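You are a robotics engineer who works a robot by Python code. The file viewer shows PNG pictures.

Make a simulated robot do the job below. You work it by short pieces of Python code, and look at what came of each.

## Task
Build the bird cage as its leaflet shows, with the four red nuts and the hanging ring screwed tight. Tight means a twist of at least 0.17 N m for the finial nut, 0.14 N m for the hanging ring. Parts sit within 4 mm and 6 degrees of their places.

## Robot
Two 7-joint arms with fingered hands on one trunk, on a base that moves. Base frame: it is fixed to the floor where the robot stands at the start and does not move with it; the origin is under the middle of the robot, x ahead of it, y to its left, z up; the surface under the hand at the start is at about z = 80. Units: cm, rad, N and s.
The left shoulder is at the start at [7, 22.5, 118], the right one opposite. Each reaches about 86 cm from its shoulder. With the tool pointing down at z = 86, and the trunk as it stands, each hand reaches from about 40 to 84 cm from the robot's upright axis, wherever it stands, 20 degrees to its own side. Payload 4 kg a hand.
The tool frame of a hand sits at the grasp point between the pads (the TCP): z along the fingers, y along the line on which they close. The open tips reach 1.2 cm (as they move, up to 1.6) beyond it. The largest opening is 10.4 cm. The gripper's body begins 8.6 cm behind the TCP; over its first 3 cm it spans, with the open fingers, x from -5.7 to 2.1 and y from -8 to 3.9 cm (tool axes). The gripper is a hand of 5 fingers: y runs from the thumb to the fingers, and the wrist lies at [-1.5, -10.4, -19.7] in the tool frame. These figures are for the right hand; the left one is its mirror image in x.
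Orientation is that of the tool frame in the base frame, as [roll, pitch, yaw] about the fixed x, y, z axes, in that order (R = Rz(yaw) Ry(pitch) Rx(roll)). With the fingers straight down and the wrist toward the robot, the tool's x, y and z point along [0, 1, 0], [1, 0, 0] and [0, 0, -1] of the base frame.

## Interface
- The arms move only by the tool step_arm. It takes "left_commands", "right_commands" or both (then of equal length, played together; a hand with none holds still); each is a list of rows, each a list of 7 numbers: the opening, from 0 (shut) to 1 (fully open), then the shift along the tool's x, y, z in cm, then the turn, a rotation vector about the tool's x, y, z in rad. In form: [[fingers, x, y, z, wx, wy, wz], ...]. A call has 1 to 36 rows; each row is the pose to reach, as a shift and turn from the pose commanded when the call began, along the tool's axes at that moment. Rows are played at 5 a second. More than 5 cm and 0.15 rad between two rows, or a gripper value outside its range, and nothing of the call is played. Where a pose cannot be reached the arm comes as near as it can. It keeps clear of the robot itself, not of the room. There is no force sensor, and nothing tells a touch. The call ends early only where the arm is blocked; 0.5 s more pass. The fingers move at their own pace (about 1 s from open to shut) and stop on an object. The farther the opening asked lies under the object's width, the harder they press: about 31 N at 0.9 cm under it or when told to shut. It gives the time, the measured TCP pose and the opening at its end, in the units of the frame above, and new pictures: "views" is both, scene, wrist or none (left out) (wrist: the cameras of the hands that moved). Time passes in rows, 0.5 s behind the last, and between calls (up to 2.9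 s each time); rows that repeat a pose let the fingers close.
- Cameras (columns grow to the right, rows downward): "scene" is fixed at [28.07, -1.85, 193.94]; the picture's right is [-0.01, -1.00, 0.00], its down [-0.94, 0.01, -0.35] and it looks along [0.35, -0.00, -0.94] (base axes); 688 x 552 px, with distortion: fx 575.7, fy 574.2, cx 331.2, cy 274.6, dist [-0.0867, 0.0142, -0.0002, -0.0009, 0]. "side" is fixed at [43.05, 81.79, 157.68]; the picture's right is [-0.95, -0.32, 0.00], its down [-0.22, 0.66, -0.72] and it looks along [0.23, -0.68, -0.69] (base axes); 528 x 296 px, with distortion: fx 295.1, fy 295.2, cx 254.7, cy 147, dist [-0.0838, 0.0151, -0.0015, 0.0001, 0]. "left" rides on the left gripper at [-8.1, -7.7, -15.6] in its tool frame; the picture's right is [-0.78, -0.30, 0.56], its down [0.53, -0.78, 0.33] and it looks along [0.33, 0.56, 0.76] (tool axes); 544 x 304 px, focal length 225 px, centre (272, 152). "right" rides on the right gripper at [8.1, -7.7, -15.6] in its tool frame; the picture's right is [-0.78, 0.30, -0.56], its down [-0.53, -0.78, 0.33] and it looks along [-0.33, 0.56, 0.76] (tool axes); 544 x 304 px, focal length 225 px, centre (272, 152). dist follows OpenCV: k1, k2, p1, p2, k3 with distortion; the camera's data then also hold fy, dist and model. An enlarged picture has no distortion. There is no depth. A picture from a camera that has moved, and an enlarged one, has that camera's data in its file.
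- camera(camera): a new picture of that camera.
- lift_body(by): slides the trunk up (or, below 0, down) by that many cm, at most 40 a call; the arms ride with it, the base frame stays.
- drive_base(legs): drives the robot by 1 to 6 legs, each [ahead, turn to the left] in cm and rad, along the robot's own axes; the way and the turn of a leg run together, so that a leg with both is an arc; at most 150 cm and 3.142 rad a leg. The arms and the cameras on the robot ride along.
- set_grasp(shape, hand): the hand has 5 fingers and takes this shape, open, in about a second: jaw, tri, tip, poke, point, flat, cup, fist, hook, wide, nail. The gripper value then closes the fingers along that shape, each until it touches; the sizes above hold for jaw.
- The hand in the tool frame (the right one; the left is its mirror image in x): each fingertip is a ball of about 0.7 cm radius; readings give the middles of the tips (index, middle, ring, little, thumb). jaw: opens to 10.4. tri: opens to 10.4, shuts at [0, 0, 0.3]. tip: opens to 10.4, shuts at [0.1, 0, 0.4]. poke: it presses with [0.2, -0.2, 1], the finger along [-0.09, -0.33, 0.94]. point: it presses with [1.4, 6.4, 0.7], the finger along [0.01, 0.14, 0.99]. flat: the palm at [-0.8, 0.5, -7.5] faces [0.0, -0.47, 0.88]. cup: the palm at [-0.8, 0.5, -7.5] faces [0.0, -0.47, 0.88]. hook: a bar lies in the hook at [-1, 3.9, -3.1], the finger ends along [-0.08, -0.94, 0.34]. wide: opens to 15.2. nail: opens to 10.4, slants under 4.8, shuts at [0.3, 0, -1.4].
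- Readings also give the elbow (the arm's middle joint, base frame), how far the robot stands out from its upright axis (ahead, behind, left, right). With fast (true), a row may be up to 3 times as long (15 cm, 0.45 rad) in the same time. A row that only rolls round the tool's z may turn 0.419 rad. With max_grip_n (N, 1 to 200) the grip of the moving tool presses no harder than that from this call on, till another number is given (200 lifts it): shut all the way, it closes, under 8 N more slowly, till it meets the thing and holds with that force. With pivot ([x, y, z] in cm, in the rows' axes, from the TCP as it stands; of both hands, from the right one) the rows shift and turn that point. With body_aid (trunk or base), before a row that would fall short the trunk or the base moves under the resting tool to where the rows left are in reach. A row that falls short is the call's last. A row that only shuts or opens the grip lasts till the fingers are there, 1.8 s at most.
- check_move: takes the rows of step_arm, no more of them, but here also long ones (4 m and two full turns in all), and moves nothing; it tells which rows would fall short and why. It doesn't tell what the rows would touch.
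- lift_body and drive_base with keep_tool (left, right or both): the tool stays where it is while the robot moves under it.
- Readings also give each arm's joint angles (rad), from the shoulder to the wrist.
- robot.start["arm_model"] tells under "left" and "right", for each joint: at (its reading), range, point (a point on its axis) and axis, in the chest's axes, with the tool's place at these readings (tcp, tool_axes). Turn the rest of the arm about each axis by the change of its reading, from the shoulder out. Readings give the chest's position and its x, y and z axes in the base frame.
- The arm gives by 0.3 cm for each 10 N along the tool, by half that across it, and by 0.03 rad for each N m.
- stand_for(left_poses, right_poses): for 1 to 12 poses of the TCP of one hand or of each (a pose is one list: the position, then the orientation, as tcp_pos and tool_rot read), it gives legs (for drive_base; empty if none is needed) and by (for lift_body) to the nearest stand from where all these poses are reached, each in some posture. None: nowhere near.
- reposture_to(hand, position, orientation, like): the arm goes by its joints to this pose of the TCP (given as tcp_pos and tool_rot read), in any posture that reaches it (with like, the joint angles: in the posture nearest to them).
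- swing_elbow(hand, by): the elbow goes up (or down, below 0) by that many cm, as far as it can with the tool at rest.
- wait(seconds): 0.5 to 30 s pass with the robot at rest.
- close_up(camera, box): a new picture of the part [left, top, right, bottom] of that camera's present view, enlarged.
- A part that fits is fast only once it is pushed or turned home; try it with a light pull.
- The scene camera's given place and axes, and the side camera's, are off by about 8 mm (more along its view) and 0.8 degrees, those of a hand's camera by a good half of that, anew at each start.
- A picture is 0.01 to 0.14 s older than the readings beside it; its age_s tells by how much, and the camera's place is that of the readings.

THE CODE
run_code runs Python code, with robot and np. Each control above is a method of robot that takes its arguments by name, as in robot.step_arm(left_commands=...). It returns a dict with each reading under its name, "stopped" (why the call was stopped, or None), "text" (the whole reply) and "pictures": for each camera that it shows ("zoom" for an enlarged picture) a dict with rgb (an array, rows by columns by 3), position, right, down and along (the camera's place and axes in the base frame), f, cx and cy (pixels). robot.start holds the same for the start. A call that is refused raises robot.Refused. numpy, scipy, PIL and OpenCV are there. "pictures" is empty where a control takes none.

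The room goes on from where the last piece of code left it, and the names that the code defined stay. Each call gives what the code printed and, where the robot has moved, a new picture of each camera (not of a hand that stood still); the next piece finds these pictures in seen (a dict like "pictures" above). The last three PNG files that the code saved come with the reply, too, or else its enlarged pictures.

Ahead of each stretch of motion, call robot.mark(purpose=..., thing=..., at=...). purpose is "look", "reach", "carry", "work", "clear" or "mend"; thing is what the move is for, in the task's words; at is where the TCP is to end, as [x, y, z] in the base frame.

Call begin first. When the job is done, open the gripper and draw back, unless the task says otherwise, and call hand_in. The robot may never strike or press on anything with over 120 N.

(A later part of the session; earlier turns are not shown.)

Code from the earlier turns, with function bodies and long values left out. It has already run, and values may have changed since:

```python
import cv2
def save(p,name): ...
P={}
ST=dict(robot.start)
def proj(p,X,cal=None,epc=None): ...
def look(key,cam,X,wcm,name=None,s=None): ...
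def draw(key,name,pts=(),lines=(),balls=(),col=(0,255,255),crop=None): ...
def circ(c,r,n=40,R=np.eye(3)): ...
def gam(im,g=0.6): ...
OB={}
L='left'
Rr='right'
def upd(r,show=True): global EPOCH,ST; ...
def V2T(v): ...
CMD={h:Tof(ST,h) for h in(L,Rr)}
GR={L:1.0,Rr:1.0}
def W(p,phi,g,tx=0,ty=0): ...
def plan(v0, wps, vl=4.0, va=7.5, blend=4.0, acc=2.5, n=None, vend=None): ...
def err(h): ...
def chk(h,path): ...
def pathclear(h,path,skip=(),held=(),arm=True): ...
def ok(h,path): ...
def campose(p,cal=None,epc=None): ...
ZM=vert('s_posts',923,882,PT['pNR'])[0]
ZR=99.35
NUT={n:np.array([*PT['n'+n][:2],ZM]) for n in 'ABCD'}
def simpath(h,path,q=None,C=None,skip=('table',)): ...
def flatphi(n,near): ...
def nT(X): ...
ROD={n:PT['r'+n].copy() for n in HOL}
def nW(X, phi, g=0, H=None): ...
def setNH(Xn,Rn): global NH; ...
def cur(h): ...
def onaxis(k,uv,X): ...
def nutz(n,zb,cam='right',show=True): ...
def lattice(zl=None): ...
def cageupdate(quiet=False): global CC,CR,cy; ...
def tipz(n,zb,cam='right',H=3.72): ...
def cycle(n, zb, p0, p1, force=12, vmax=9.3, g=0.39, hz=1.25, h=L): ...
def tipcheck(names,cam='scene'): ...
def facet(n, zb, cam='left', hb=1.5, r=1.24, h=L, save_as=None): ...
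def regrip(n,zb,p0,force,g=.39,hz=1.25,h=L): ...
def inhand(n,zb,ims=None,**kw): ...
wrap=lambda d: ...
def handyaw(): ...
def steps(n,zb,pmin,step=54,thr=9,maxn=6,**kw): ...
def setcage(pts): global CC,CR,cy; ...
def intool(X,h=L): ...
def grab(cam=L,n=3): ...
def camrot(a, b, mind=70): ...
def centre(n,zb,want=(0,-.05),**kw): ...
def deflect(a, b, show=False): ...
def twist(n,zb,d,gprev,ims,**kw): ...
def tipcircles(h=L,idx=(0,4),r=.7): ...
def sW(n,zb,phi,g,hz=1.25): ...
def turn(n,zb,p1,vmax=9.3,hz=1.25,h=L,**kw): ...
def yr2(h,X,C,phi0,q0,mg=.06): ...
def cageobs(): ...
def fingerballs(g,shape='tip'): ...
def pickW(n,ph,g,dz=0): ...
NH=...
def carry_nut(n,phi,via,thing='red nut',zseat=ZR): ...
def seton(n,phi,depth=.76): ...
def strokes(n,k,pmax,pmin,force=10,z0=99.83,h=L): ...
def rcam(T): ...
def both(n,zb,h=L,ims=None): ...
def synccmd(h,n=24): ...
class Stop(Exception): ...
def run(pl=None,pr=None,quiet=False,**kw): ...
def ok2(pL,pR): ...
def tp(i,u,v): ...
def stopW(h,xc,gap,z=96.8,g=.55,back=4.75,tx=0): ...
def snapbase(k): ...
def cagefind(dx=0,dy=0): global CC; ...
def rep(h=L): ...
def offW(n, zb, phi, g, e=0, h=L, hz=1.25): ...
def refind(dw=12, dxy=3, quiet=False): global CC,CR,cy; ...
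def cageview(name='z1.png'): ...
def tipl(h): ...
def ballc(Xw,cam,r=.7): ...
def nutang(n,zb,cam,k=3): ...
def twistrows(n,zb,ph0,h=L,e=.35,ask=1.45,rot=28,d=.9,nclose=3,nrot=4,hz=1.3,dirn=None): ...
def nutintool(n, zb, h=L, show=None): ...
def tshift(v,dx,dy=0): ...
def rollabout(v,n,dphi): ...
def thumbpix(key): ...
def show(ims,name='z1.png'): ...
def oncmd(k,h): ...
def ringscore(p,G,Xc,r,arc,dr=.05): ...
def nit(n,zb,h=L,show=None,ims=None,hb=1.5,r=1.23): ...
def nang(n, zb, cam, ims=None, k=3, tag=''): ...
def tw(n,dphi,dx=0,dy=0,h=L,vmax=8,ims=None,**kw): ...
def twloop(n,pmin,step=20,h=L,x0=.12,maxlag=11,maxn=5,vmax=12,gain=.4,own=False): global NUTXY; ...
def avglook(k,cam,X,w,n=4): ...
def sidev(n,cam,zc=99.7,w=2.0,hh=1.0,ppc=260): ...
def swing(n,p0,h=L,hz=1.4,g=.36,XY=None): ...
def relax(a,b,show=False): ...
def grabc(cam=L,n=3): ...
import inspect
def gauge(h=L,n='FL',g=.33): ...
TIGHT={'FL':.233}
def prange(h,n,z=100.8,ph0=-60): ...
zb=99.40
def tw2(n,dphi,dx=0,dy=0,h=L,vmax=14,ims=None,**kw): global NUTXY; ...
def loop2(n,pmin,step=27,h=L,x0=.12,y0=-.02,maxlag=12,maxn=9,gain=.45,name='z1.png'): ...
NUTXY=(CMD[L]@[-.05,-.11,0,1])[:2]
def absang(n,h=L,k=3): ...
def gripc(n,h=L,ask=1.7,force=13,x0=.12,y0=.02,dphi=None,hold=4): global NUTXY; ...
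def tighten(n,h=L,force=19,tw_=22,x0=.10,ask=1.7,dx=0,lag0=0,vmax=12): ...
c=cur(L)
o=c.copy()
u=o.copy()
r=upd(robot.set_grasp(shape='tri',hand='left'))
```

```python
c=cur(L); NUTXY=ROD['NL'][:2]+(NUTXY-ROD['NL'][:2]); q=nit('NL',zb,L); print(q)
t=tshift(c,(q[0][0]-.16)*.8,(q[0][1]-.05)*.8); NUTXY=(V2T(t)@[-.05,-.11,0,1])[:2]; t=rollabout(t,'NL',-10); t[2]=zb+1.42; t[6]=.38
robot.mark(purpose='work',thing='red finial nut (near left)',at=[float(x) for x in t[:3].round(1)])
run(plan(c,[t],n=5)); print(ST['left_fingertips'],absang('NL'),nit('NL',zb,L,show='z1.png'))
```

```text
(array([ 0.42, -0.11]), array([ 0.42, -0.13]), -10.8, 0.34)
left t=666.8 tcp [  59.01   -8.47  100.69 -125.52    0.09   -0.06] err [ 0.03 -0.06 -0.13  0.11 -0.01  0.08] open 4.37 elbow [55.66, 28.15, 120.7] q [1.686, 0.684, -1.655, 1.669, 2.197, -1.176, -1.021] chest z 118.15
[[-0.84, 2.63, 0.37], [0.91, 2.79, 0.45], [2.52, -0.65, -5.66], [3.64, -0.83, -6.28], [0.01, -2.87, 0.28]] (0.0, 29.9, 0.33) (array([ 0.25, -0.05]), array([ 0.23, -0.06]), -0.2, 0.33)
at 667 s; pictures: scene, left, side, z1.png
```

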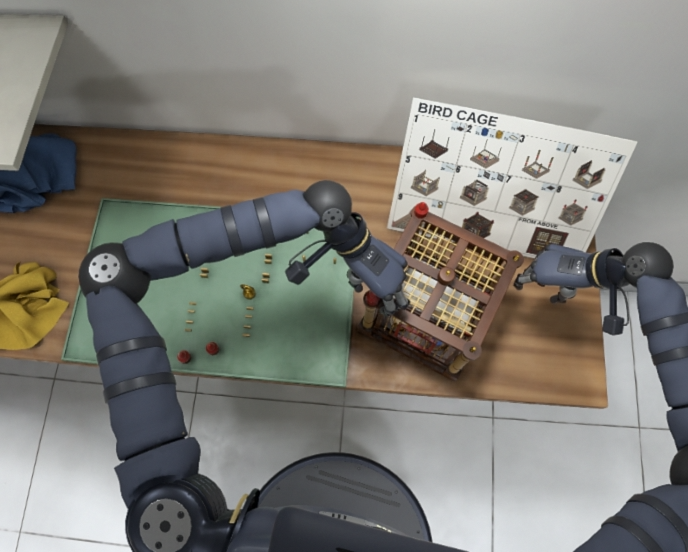

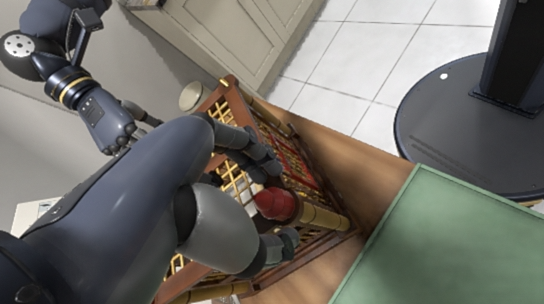

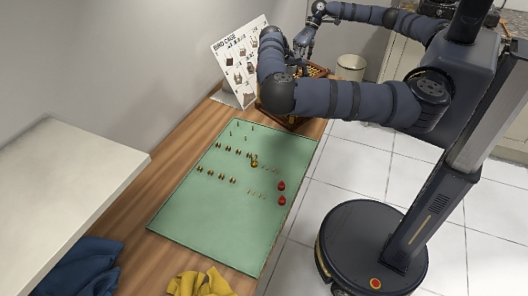

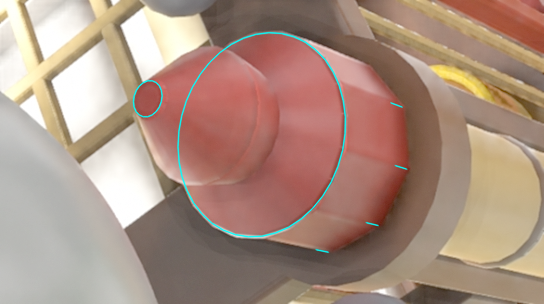

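```python
print(gripc('NL',ask=1.2,force=19,x0=.16,y0=.03,dphi=0)); print(ST['left_fingertips'],err(L).round(2)); nit('NL',zb,L,show='z1.png')
```

```text
before grip (array([ 0.25, -0.05]), array([ 0.23, -0.06]), -0.1, 0.32)
gripped (array([0.21, 0.26]), array([0.22, 0.24]), -1.2, 0.05) open 2.25 [-0.72, 1.67, 0.3] [-0.03, -1.55, 0.25] cage [1.97 1.69] -17.98
True
[[-0.72, 1.67, 0.3], [0.88, 1.64, 0.26], [2.47, -0.76, -6.24], [3.55, -0.68, -6.73], [-0.03, -1.55, 0.25]] [-0.04  0.12 -0.12  0.03  0.19  0.42]
at 668 s; pictures: scene, left, side, z1.png
```

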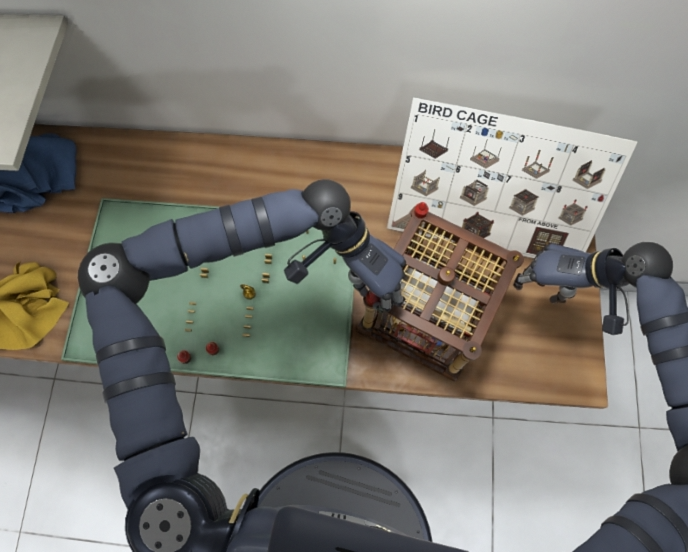

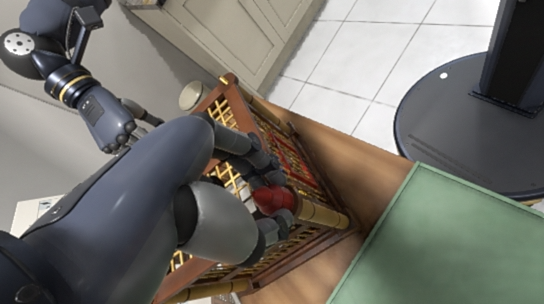

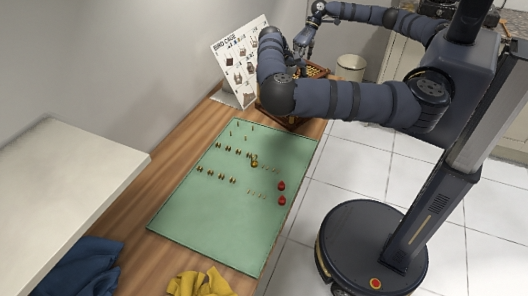

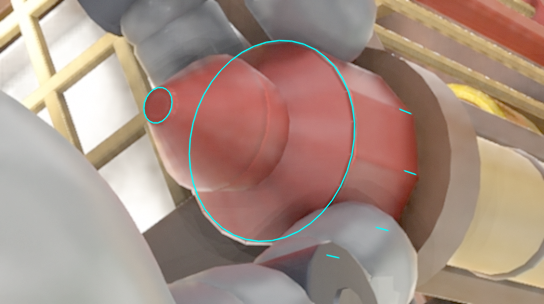

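```python
ims=[]; tw2('NL',-24,dy=-.22,dx=-.03,vmax=12,ims=ims); print(ST['left_fingertips']); r=gauge(L,'NL',.34); print('err free',err(L).round(2),absang('NL'),nit('NL',zb,L,ims=ims)); show(ims)
```

```text
phi -150 lag -11.0 0.46 xy [0.02 0.26] open 2.08 tips [-0.81, 1.8, 0.29] [-0.34, -1.44, 0.17] err [ 0.15 -0.19 -0.01  0.1  -0.05  0.41] cage [1.97 1.69] -17.98
[[-0.81, 1.8, 0.29], [1.03, 1.63, 0.38], [2.49, -0.44, -6.66], [3.69, -0.46, -7.04], [-0.34, -1.44, 0.17]]
gauge: rot [-0.347 -0.035  0.15 ] shift [ 0.22  -0.213  0.087] res 0.95 => twist 0.087 Nm, side 20 N
err free [-0.07  0.06 -0.03  0.4  -0.    0.3 ] (-12.9, 29.0, 0.34) (array([0.32, 0.24]), array([0.32, 0.23]), -12.9, 0.33)
at 671 s; pictures: scene, left, side, z1.png
```

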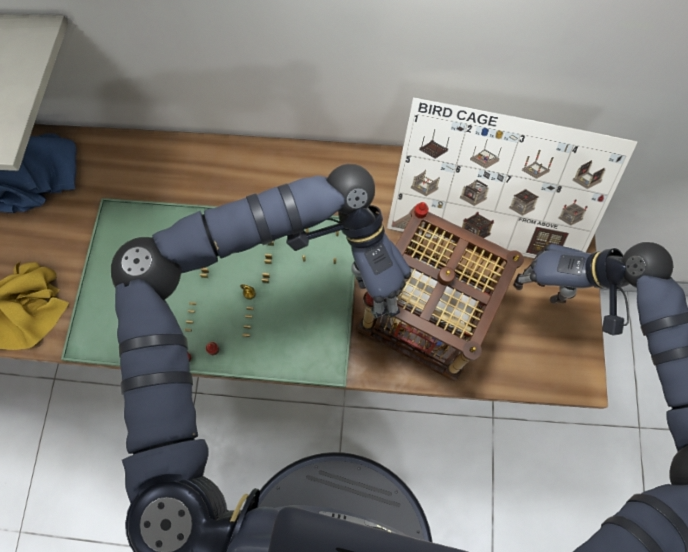

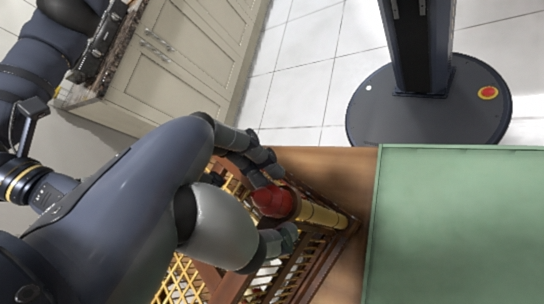

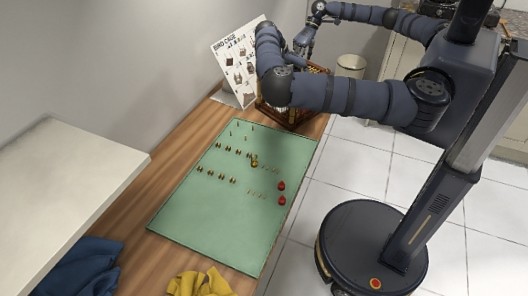

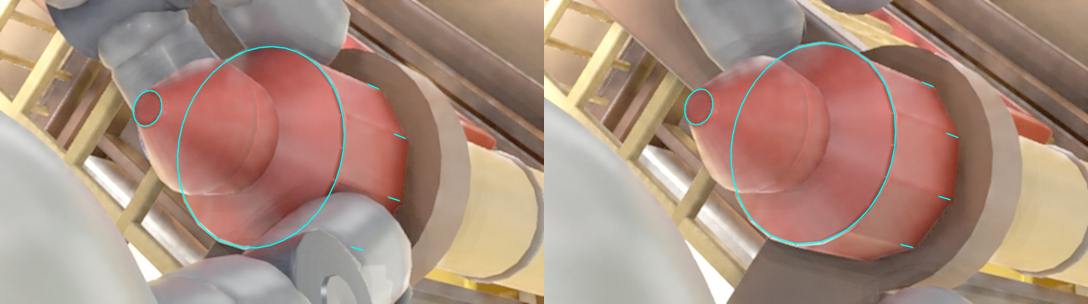

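```python
ims=[cv2.resize(sidev(n,Rr,w=2.2,hh=1.4),(660,420),interpolation=cv2.INTER_AREA) for n in('NL','FL')]
ims2=[cv2.resize(sidev(n,'side',zc=100.4,w=3.3,hh=2.1,ppc=120),(660,420),interpolation=cv2.INTER_AREA) for n in('NL','FL')]
save(np.vstack([np.hstack(ims),np.hstack(ims2)]),'z1.png')
```

```text
NL right elev 17.2 dist 37.4
FL right elev 17.4 dist 37.1
NL side elev 32.1 dist 109.0
FL side elev 28.8 dist 120.3
at 671 s; pictures: z1.png
```

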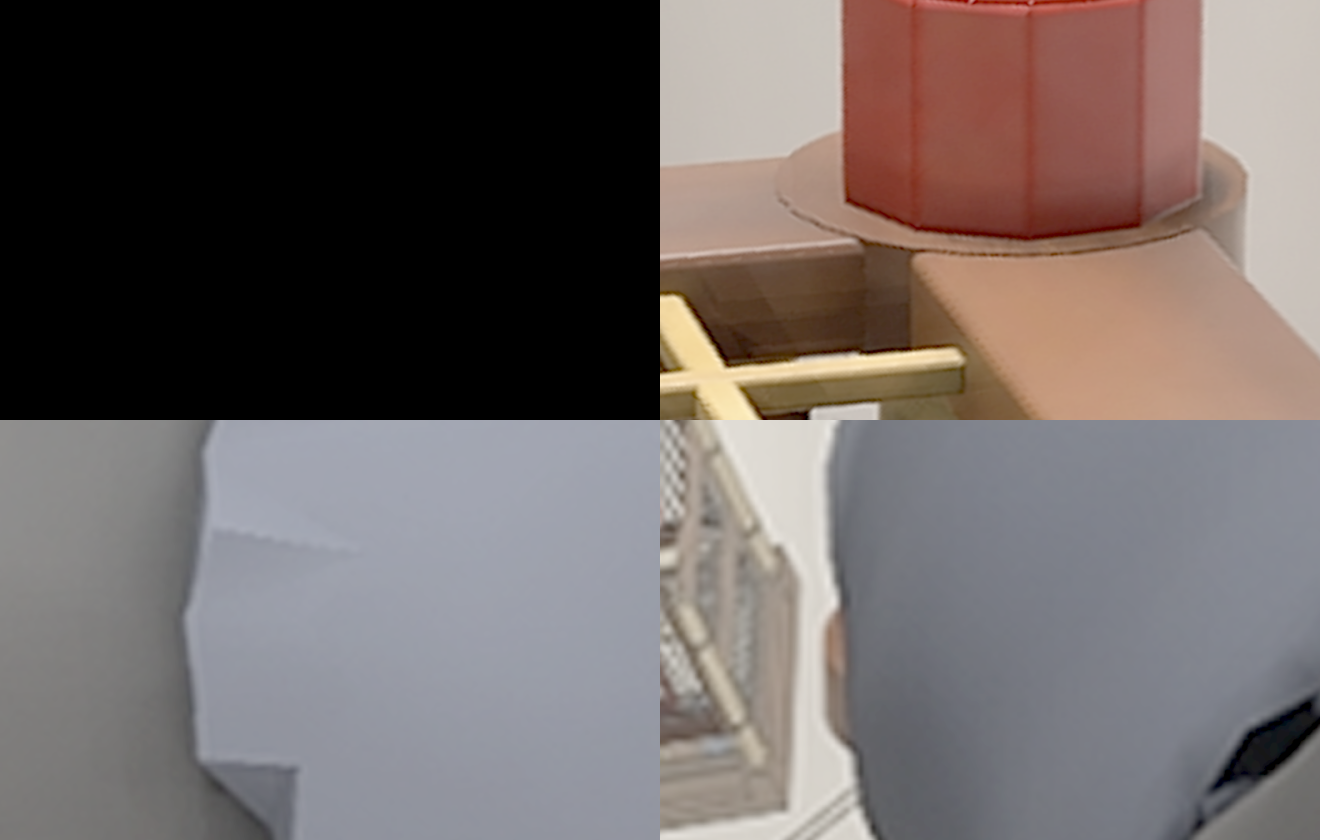

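```python
a0=absang('NL'); print(a0)
if gripc('NL',ask=1.0,force=28,x0=.17,y0=.27,dphi=-2):
    NUTXY=(CMD[L]@[0.0,.13,0,1])[:2]; print(ST['left_fingertips'],err(L).round(2))
ims=[]; nit('NL',zb,L,ims=ims); show(ims)
```

```text
(-12.9, 29.0, 0.34)
before grip (array([0.32, 0.24]), array([0.32, 0.23]), -12.9, 0.34)
gripped (array([0.13, 0.24]), array([0.12, 0.24]), -12.8, 0.35) open 1.58 [-0.92, 1.43, 0.34] [0.04, -1.4, 0.2] cage [1.97 1.69] -17.98
[[-0.92, 1.43, 0.34], [1.0, 1.61, 0.46], [2.46, -0.6, -6.63], [3.7, -0.71, -7.0], [0.04, -1.4, 0.2]] [-0.03 -0.09 -0.04  0.24  0.17  0.29]
at 673 s; pictures: scene, left, side, z1.png
```

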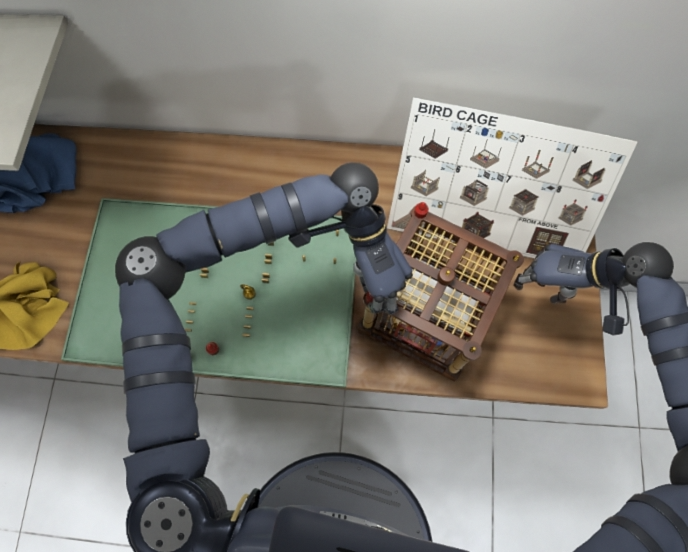

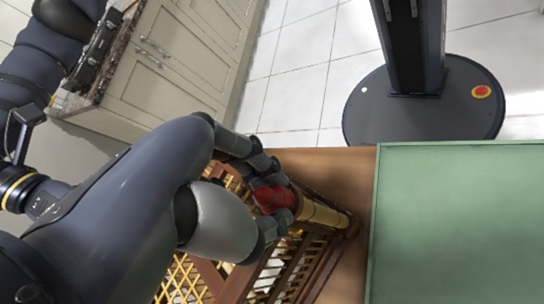

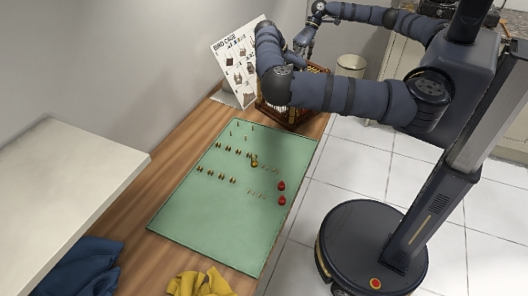

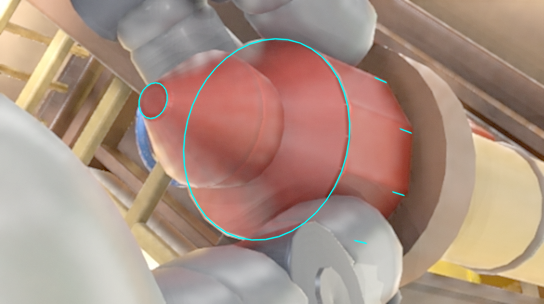

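```python
ims=[]; tw2('NL',-28,dx=.08,vmax=14,ims=ims); print(ST['left_fingertips']); r=gauge(L,'NL',.34); print('err free',err(L).round(2),absang('NL'),nit('NL',zb,L,ims=ims)); show(ims)
```

```text
phi -180 lag 11.4 0.13 xy [0.05 0.05] open 1.58 tips [-0.92, 1.43, 0.34] [-0.58, -1.38, 0.25] err [-0.01  0.11 -0.14 -0.06 -0.15  0.28] cage [2.06 1.79] -18.53
[[-0.92, 1.43, 0.34], [0.9, 1.47, 0.31], [2.49, -0.4, -6.63], [3.7, -0.71, -7.0], [-0.58, -1.38, 0.25]]
gauge: rot [-0.116  0.064  0.402] shift [ 0.061 -0.025 -0.086] res 0.85 => twist 0.234 Nm, side 4 N
err free [-0.02  0.02  0.04  0.   -0.15  0.05] (15.0, 27.4, 0.28) (array([ 0.03, -0.02]), array([ 0.02, -0.05]), 15.0, 0.28)
at 677 s; pictures: scene, left, side, z1.png
```

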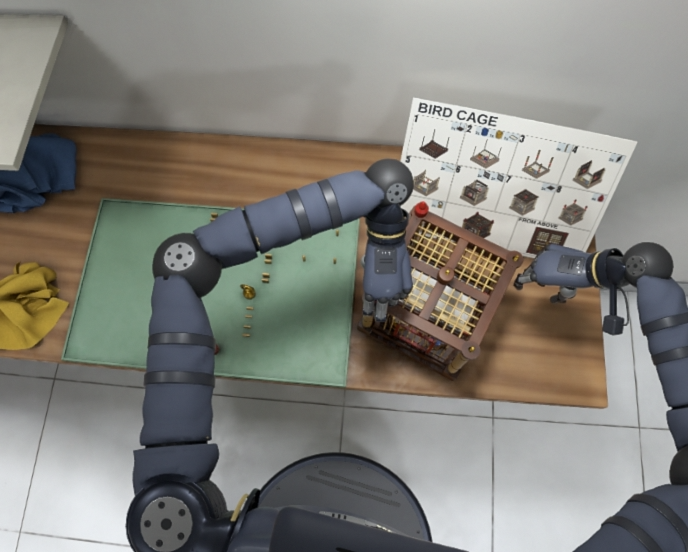

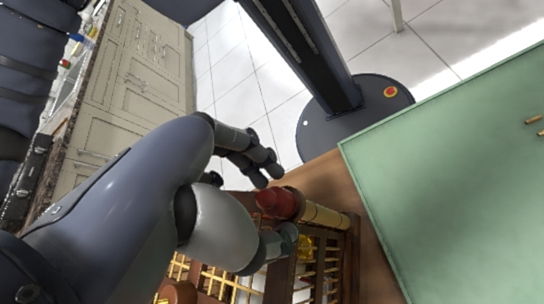

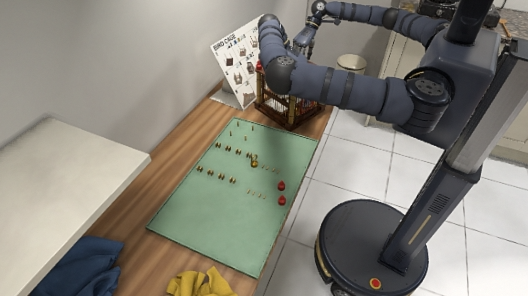

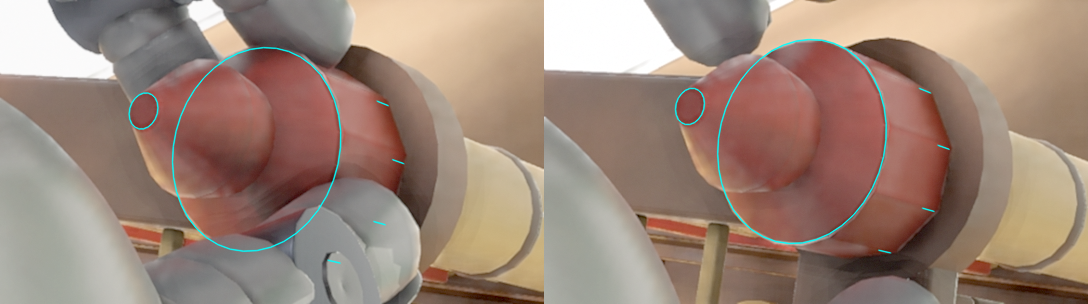

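```python
TIGHT['NL']=.234; cageobs()
src=inspect.getsource(nit).replace("X=np.array([*ROD[n][:2],zb]);","X=np.array([*(ROD[n] if isinstance(n,str) else n)[:2],zb]);"); exec(src)
NT={L:np.array([.15,.26])}; OT={L:np.array([.02,.13]),Rr:np.array([-.02,.13])}
def hW(XY,z,phi,g,h=L): return tshift(W([*XY[:2],z],phi,g),-OT[h][0],-OT[h][1])
c=cur(L); ph=flatphi('B',-65); t=hW(NUT['B'],ZM+1.35+4,ph,.40); print(ph)
pL=plan(c,[c+[0,0,5,0,0,0,.05],W([61,4,105],-140,.4),W([56,21,97],ph-10,.4),t],blend=[2.5,7,5],vl=3.6,va=7.5)
pathclear(L,pL[3:],skip=[]); print(simpath(L,pL),ok(L,pL))
cr=cur(Rr); tr=W([58.8,-52,95],67,.5); pR=plan(cr,[tr],vl=2.5); pathclear(Rr,pR); print(simpath(Rr,pR),ok2(pL,pR))
```

```text
-59.436862225555004
rows 18 hand (1.5, 'nutB', 32, 17) arm (17.3, 'nutC', 0, 17) held (99,)
(array([ 1.133,  1.791, -1.64 ,  2.208,  1.669, -0.513, -0.509]), (np.float64(0.18), 6, 1), np.float64(0.0), np.float64(0.14)) True
rows 8 hand (1.2, 'roof', 35, 0) arm (17.9, 'roof', 0, 0) held (99,)
(array([ 1.323,  0.824, -1.17 ,  0.965,  1.941, -1.517, -1.365]), (np.float64(0.49), 6, 7), np.float64(0.0), np.float64(0.06)) True
at 677 s; pictures: scene, side
```

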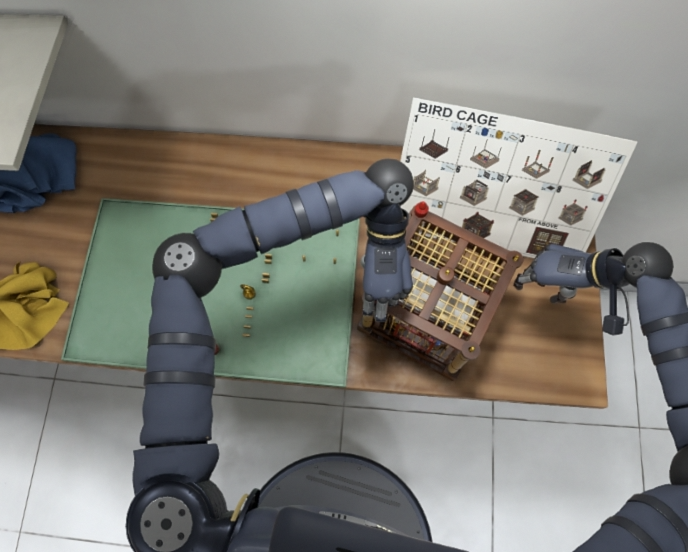

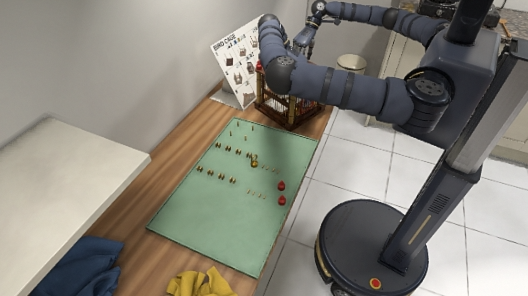

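```python
robot.mark(purpose='reach',thing='third red finial nut on the mat',at=[float(x) for x in (t[:3]-[0,0,4]).round(1)])
run(pL,pR,max_grip_n=12); cageupdate(); ims=[]; print(nit(NUT['B'],ZM,L,ims=ims)); show(ims)
```

```text
left t=681.4 tcp [ 54.37  22.82  86.31 -59.52   0.03   0.23] err [-0.11  0.05  0.08  0.15 -0.18 -0.08] open 4.08 elbow [27.86, 50.69, 117.49] q [1.497, 1.817, -1.944, 2.213, 1.614, -0.606, -0.499] chest z 117.72
right t=681.4 tcp [ 58.84 -52.    95.01  67.11  -0.03   0.23] err [0.04 0.   0.01 0.12 0.2  0.1 ] open 5.28 elbow [25.89, -54.25, 113.61] q [1.367, 0.838, -1.269, 0.969, 2.007, -1.487, -1.377] chest z 117.72
cage step [-0.   -0.    0.01] total [2.06 1.78] -18.5 score 24.5
(array([-0.1 ,  0.23]), array([-0.1 ,  0.22]), 0.3, 0.34)
at 681 s; pictures: scene, right, left, side, z1.png
```

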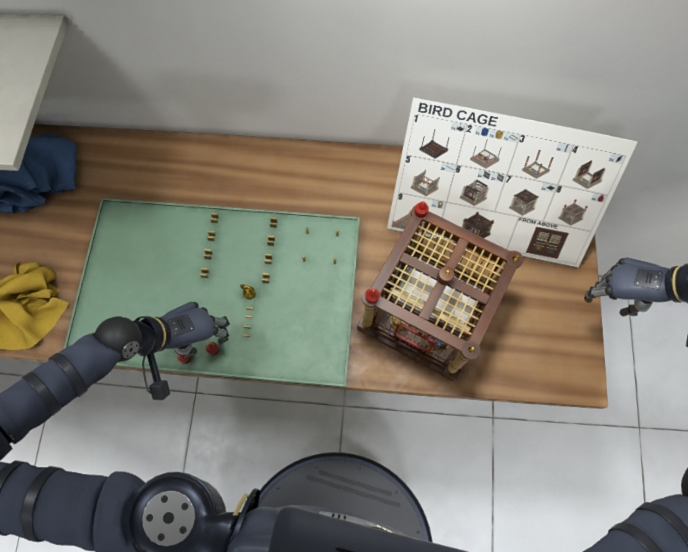

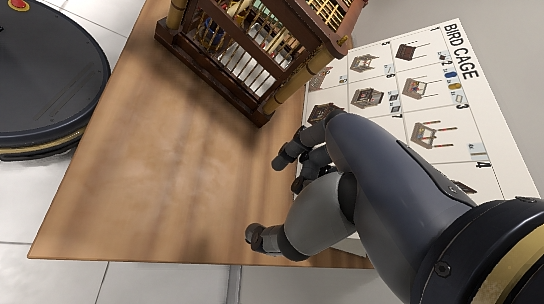

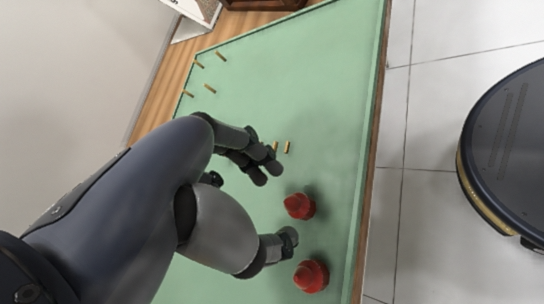

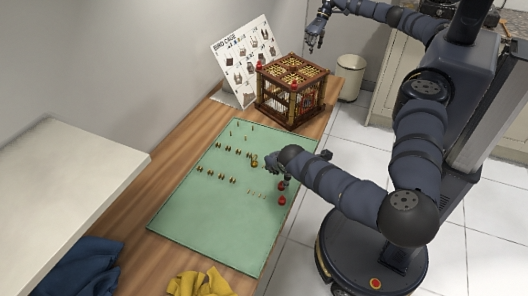

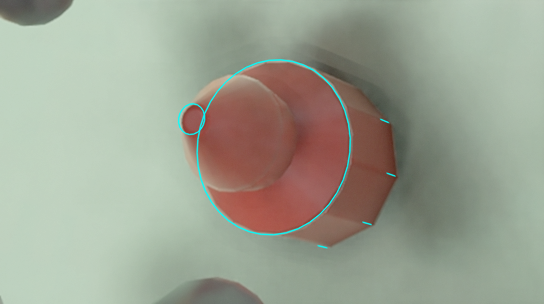

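```python
q=nit(NUT['B'],ZM,L); c=cur(L); t=tshift(c,q[0][0]-.13,q[0][1]-.24); t[2]=ZM+1.38; t[6]=.35
pL=plan(c,[t+[0,0,2.5,0,0,0,0],t],vl=1.6,blend=1); pathclear(L,pL,skip=['nutB','table'],arm=False)
run(pL); XB=(CMD[L]@[.02,.13,0,1])[:2]; ims=[]; q=nit(XB,ZM,L,ims=ims); print(q); show(ims)
```

```text
rows 5 hand (1.0, 'nutC', 58, 3) arm (99,) held (99,)
left t=682.8 tcp [ 54.32  22.68  82.31 -59.52   0.03   0.23] err [ 0.03  0.01  0.05  0.15 -0.18 -0.08] open 3.72 elbow [30.18, 50.15, 117.57] q [1.431, 1.749, -2.03, 2.161, 1.555, -0.459, -0.492] chest z 117.72
(array([0.19, 0.23]), array([0.15, 0.19]), 0.4, 0.39)
at 683 s; pictures: scene, left, side, z1.png
```

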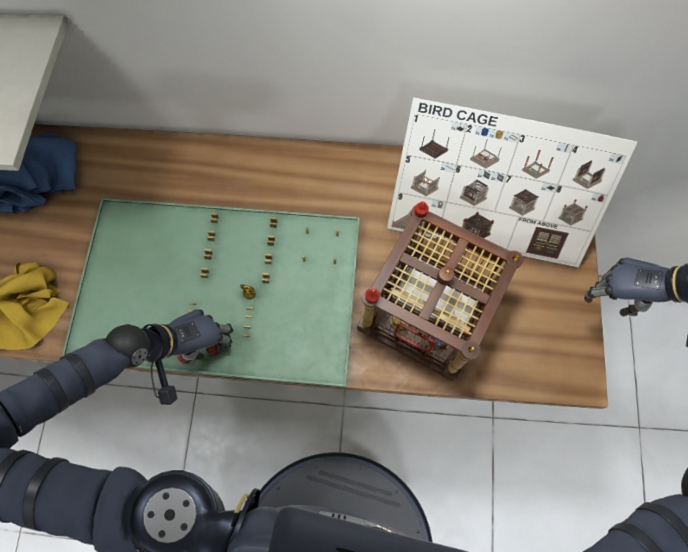

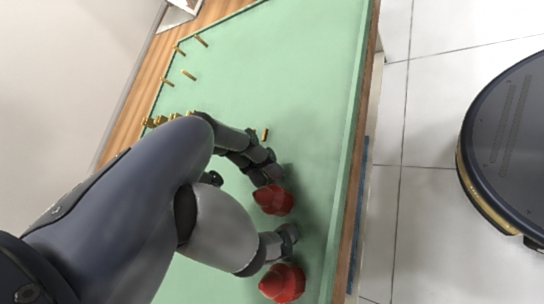

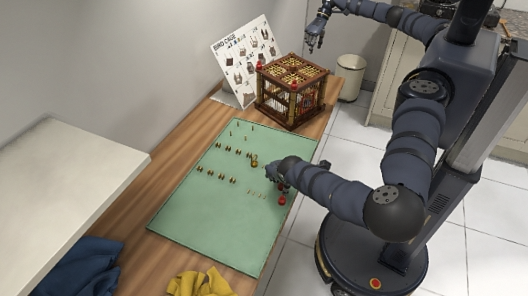

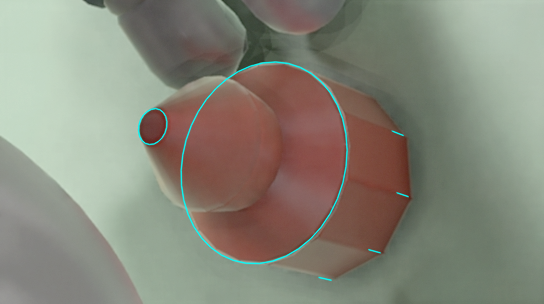

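```python
w=cur(L); w[6]=1.0/10.4; run([w,w],max_grip_n=10); print(ST['left_fingertips']); ims=[]; q=nit(XB,ZM,L,ims=ims); print(q); show(ims)
```

```text
left t=684.3 tcp [ 54.32  22.7   82.33 -59.52   0.03   0.23] err [ 0.03  0.03  0.07  0.15 -0.18 -0.08] open 1.78 elbow [30.26, 50.32, 117.43] q [1.431, 1.749, -2.028, 2.161, 1.555, -0.459, -0.492] chest z 117.72
[[-0.83, 1.44, 0.48], [0.75, 1.5, 0.45], [2.45, -0.67, -6.18], [3.62, -0.7, -6.83], [-0.07, -1.81, 0.29]]
(array([ 0.17, -0.  ]), array([ 0.13, -0.08]), 10.9, 0.07)
at 684 s; pictures: scene, left, side, z1.png
```

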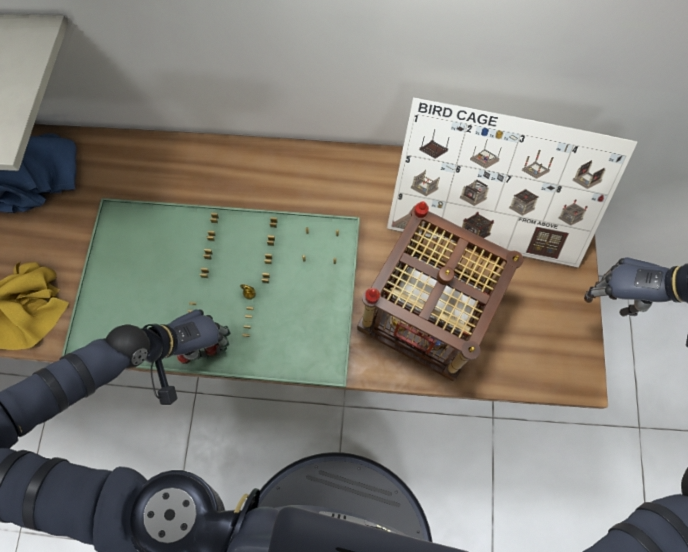

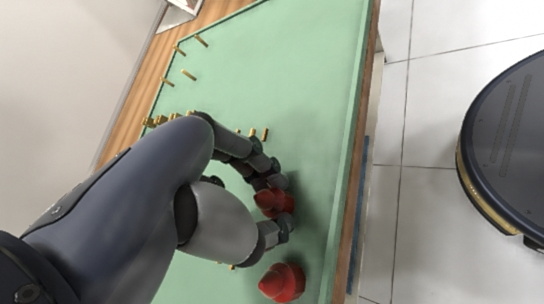

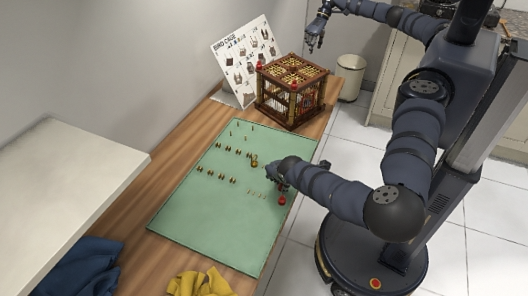

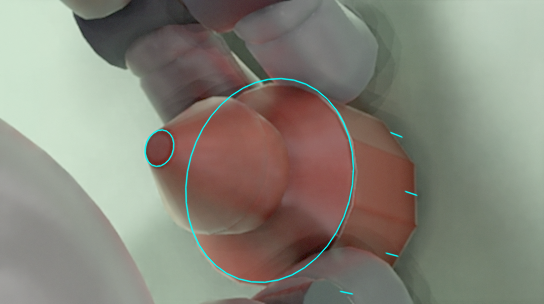

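```python
Xn=(CMD[L]@[0,-.13,0,1])[:3]; Xn[2]=ZM; setNH(Xn,np.eye(3)); OB.pop('nutB',None); cageobs()
c=cur(L); top=nW(ROD['FR']+[0,0,2.6],0,g=c[6]); print(top.round(2))
pL=plan(c,[c+[0,0,6,0,0,0,0],W([62,6,102],-50,c[6]),W([66,-10,107.5],-35,c[6]),W([*top[:2]+[0,3],107],-4,c[6]),top],blend=[3,7,7,2.5],vl=3.6,va=7)
pathclear(L,pL[2:-1],skip=['table'],held=[(NH[:3,3]-[0,0,1.2],1.25)]); print(simpath(L,pL),ok(L,pL))
st=np.array([nW(ROD['FR']-[0,0,.7],a,g=c[6]) for a in(0,-20,-40,-60,-80,-100,-105)]); print(chk(L,np.vstack([pL,st]))[:300])
```

```text
nut in tool [ 0.   -0.13  1.38] [ 0.  0. -1.]
[ 66.19 -34.1  104.5    0.     0.     0.     0.1 ]
rows 19 hand (3.6, 'cnutFR', 32, 18) arm (16.4, 'cnutNL', 6, 18) held (3.1, 'cnutFR', 0, 18)
(array([ 1.738, -0.284, -1.615,  0.874,  1.111, -1.53 ,  1.461]), (np.float64(0.12), 2, 21), np.float64(0.0), np.float64(0.19)) True
every row is in reach
left fingertips at the last pose, as now bent (base frame): [[64.8, -35.3, 100.7], [66.4, -35.8, 100.7], [68.6, -34.2, 107.3], [69.7, -34.5, 107.9], [66.5, -32.5, 100.8]]
at 684 s; pictures: scene, side
```

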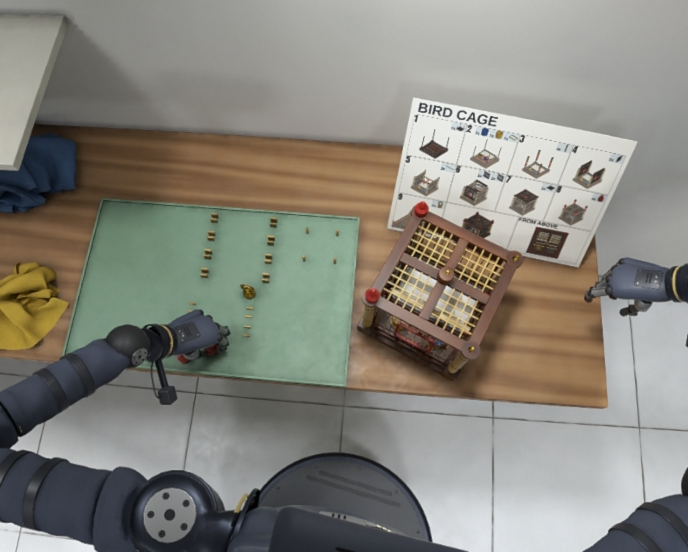

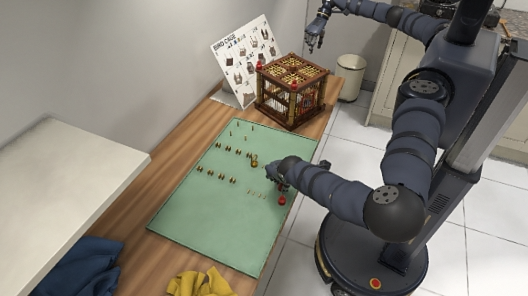

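```python
robot.mark(purpose='carry',thing='third red finial nut',at=[float(x) for x in nW([*ROD['FR'][:2],99.8],0)[:3].round(1)])
run(pL); cageupdate(); print(ST['left_fingertips'])
Xn=(CMD[L]@NH)[:3,3]; ims=[]; q=nit(Xn,Xn[2],L,ims=ims); print(q)
def rodsee(n,h=L,ims=None,r=.2):
    X=ROD[n].copy(); avglook('rs',h,X,4.5,3); p=oncmd('rs',h); G=cv2.GaussianBlur(np.log(p['rgb'].astype('f4').sum(2)+30),(0,0),1.0); g=np.arange(-.6,.61,.02); C=np.c_[np.stack(np.meshgrid(g,g),-1).reshape(-1,2),np.zeros(len(g)**2)]+X
    sc=ringscore(p,G,C,r,(0,360),.04); Xc=C[sc.argmax()]
    if ims is not None: p['rgb']=gam(p['rgb'],.6); ims.append(draw('rs',None,lines=[circ(Xc,r,20),circ([*Xc[:2],ZR],1.6,40),circ([*Xc[:2],ZR],.55,30)]))
    return (np.linalg.inv(CMD[h])@[*Xc,1])[:3].round(2),Xc
print(rodsee('FR',L,ims),ROD['FR'])
look('q',Rr,ROD['FR']+[0,0,2],12,s=1); ims+=[gam(P['q']['rgb'],.5)]; show(ims)
```

```text
left t=689.2 tcp [ 66.19 -34.24 104.35  -0.16   0.03   0.34] err [ 0.   -0.14 -0.15  0.34  0.03 -0.16] open 1.78 elbow [50.03, -2.18, 123.49] q [1.756, -0.291, -1.663, 0.866, 1.157, -1.504, 1.464] chest z 117.97
cage step [-0.    0.   -0.03] total [2.06 1.79] -18.54 score 9.5
[[-0.81, 1.38, 0.41], [0.95, 1.46, 0.48], [2.55, -0.39, -6.56], [3.7, -0.44, -7.02], [-0.07, -1.81, 0.29]]
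(array([ 0.27, -0.06]), array([ 0.26, -0.09]), -14.4, 0.04)
(array([-0.48, -0.58,  3.98]), array([ 65.612, -34.58 , 100.515])) [ 66.052 -34.1   100.515]
Traceback (most recent call last):
  File "code311", line 10, in <module>
    look('q',Rr,ROD['FR']+[0,0,2],12,s=1); ims+=[gam(P['q']['rgb'],.5)]; show(ims)
                                                                         ~~~~^^^^^
  File "code256", line 9, in show
    def show(ims,name='z1.png'): save(np.vstack([np.hstack(ims[i:i+2]) for i in range(0,len(ims),2)]),name)
                                      ~~~~~~~~~^^^^^^^^^^^^^^^^^^^^^^^^^^^^^^^^^^^^^^^^^^^^^^^^^^^^^^
ValueError: all the input array dimensions except for the concatenation axis must match exactly, but along dimension 1, the array at index 0 has size 1088 and the array at index 1 has size 544
at 689 s; pictures: scene, left, side, 4284_zoom.png, 4285_zoom.png, 4287_zoom.png
```

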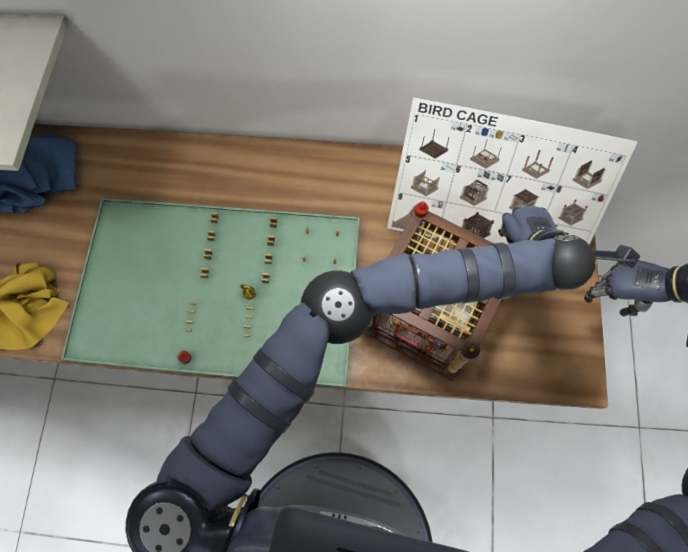

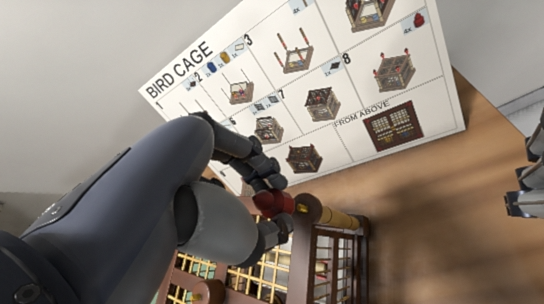

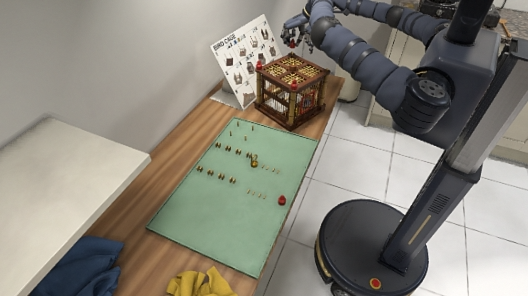

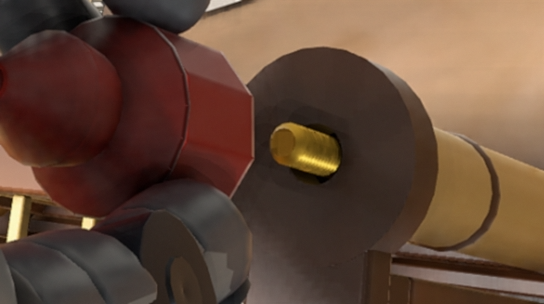

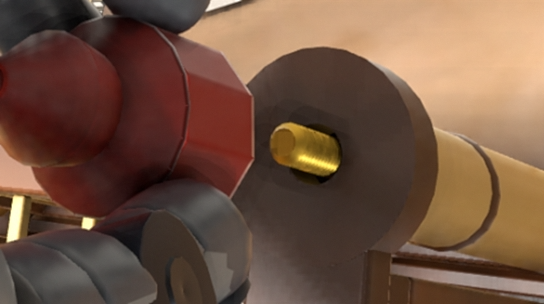

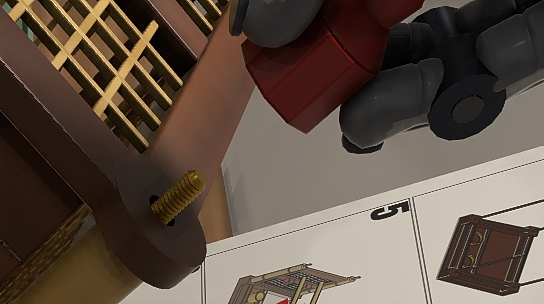

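```python
def show(ims,name='z1.png'):
    ims=[cv2.resize(i,(544,304)) if i.shape[:2]!=(304,544) else i for i in ims]; ims=ims+[0*ims[0]]*(len(ims)%2); save(np.vstack([np.hstack(ims[i:i+2]) for i in range(0,len(ims),2)]),name)
def rodsee(n,h=L,ims=None,r=.3,ln=1.0,cmd=True):
    # fit the outline of the brass rod (a cylinder with a chamfered end) to its colour mask
    X=ROD[n].copy(); avglook('rs',h,X,4.5,3); p=oncmd('rs',h) if cmd else P['rs']; im=cv2.GaussianBlur(p['rgb'].astype('f4'),(0,0),1); yel=np.clip(((im[...,1]-im[...,2])/(im.sum(2)+12)-.10)/.06,0,1)
    def mask(Xc):
        pts=np.vstack([circ(Xc,r-.08,24),circ(Xc-[0,0,.1],r,24),circ(Xc-[0,0,ln],r,24)]); M=np.zeros(yel.shape,np.uint8); cv2.fillConvexPoly(M,cv2.convexHull(((proj(p,pts)-.5)*16).astype(np.int32)),255,cv2.LINE_AA,4); return M/255.
    def sc(Xc):
        M=mask(Xc); u0=proj(p,Xc); u1=proj(p,Xc-[0,0,ln]); d=(u1-u0)/np.linalg.norm(u1-u0); vv,uu=np.indices(M.shape); top=((uu-u0[0])*d[0]+(vv-u0[1])*d[1])<.75*np.linalg.norm(u1-u0)
        ring=cv2.dilate((M>.5).astype(np.uint8),np.ones((17,17),np.uint8))*(1-M); return ((M*yel-ring*yel)*top).sum()/(M*top).sum()
    best=X.copy()
    for st,k in((.12,5),(.04,3),(.012,3)): best=max([best+[i*st,j*st,0] for i in range(-k,k+1) for j in range(-k,k+1)],key=sc)
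    if ims is not None: p['rgb']=gam(p['rgb'],.6); ims.append(draw('rs',None,lines=[circ(best,r-.08,20),circ(best-[0,0,ln],r,20),circ([*best[:2],ZR],1.6,40)]))
    return (np.linalg.inv(CMD[h])@[*best,1])[:3].round(2),best.round(2),round(sc(best),2)
ims=[]; Xn=(CMD[L]@NH)[:3,3]; q=nit(Xn,Xn[2],L,ims=ims); print(q); print(rodsee('FR',L,ims),ROD['FR'])
X=ROD['FR']+[0,0,1.7]; p=avglook('sv',Rr,X,11); o=campose(p)[1]; d=(X-o)/np.linalg.norm(X-o); s=np.cross(d,[0,0,1]); s/=np.linalg.norm(s); u=np.cross(s,d); print('view right axis',s.round(2),'elev',np.degrees(np.arcsin(-d[2])))
a,b=np.meshgrid(np.arange(-3,3,.01),np.arange(3,-3,-.01)); uv=(proj(p,X+a[...,None]*s+b[...,None]*u)-.5).astype('f4'); save(gam(cv2.remap(p['rgb'],uv[...,0],uv[...,1],cv2.INTER_CUBIC),.5),'z2.png'); show(ims)
```

```text
(array([ 0.27, -0.06]), array([ 0.26, -0.09]), -12.7, 0.1)
(array([-0.16,  0.02,  3.98]), array([ 66.21, -34.26, 100.52]), np.float64(0.88)) [ 66.052 -34.1   100.515]
view right axis [ 0.77 -0.64  0.  ] elev 16.9067695043046
at 689 s; pictures: z2.png, z1.png
```

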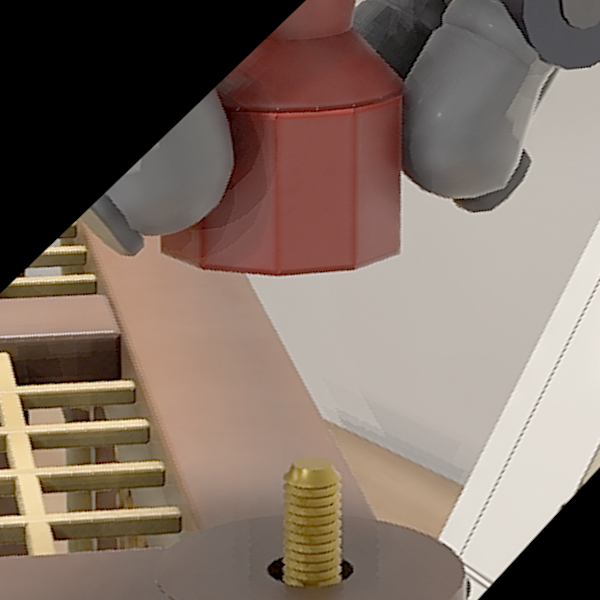

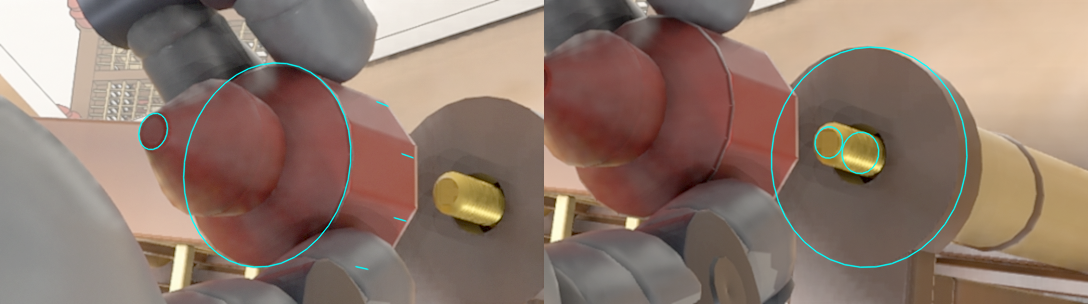

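```python
def rect(cam,X,w=3,hh=3,ppc=100,n=4):
    p=avglook('sv',cam,X,max(w,hh)*3.7,n); o=campose(p)[1]; d=(X-o)/np.linalg.norm(X-o); s=np.cross(d,[0,0,1]); s/=np.linalg.norm(s); u=np.cross(s,d); print(cam,'right axis',s.round(2),'elev %.1f'%np.degrees(np.arcsin(-d[2])))
    a,b=np.meshgrid(np.arange(-w,w,1/ppc),np.arange(hh,-hh,-1/ppc)); uv=(proj(p,X+a[...,None]*s+b[...,None]*u)-.5).astype('f4'); return gam(cv2.remap(p['rgb'],uv[...,0],uv[...,1],cv2.INTER_CUBIC),.55)
im=rect('side',ROD['FR']+[0,0,1.7],3,4,n=8); im[::20,300]=(0,255,255); save(im,'z1.png')
```

```text
side right axis [-0.98 -0.2   0.  ] elev 25.2
at 689 s; pictures: z1.png
```

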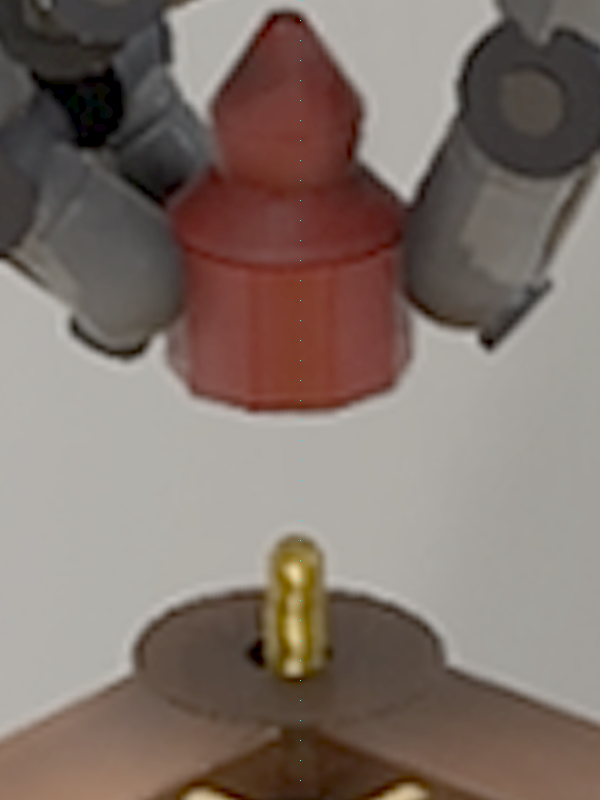

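```python
c=cur(L); t=c+[.04,-.44,-1.9,0,0,0,0]; run(plan(c,[t],vl=1,n=4))
a=rect('side',ROD['FR']+[0,0,.7],2.5,2.5,n=8); b=rect(Rr,ROD['FR']+[0,0,.7],2.5,2.5); save(np.hstack([a,b]),'z1.png')
```

```text
left t=690.3 tcp [ 66.33 -34.65 102.58  -0.16  -0.09   0.34] err [ 0.1  -0.11 -0.02  0.34 -0.09 -0.16] open 1.77 elbow [50.06, -2.6, 121.67] q [1.709, -0.305, -1.649, 0.845, 1.105, -1.494, 1.466] chest z 117.84
side right axis [-0.98 -0.2   0.  ] elev 25.6
right right axis [ 0.77 -0.64  0.  ] elev 18.8
at 690 s; pictures: scene, left, side, z1.png
```

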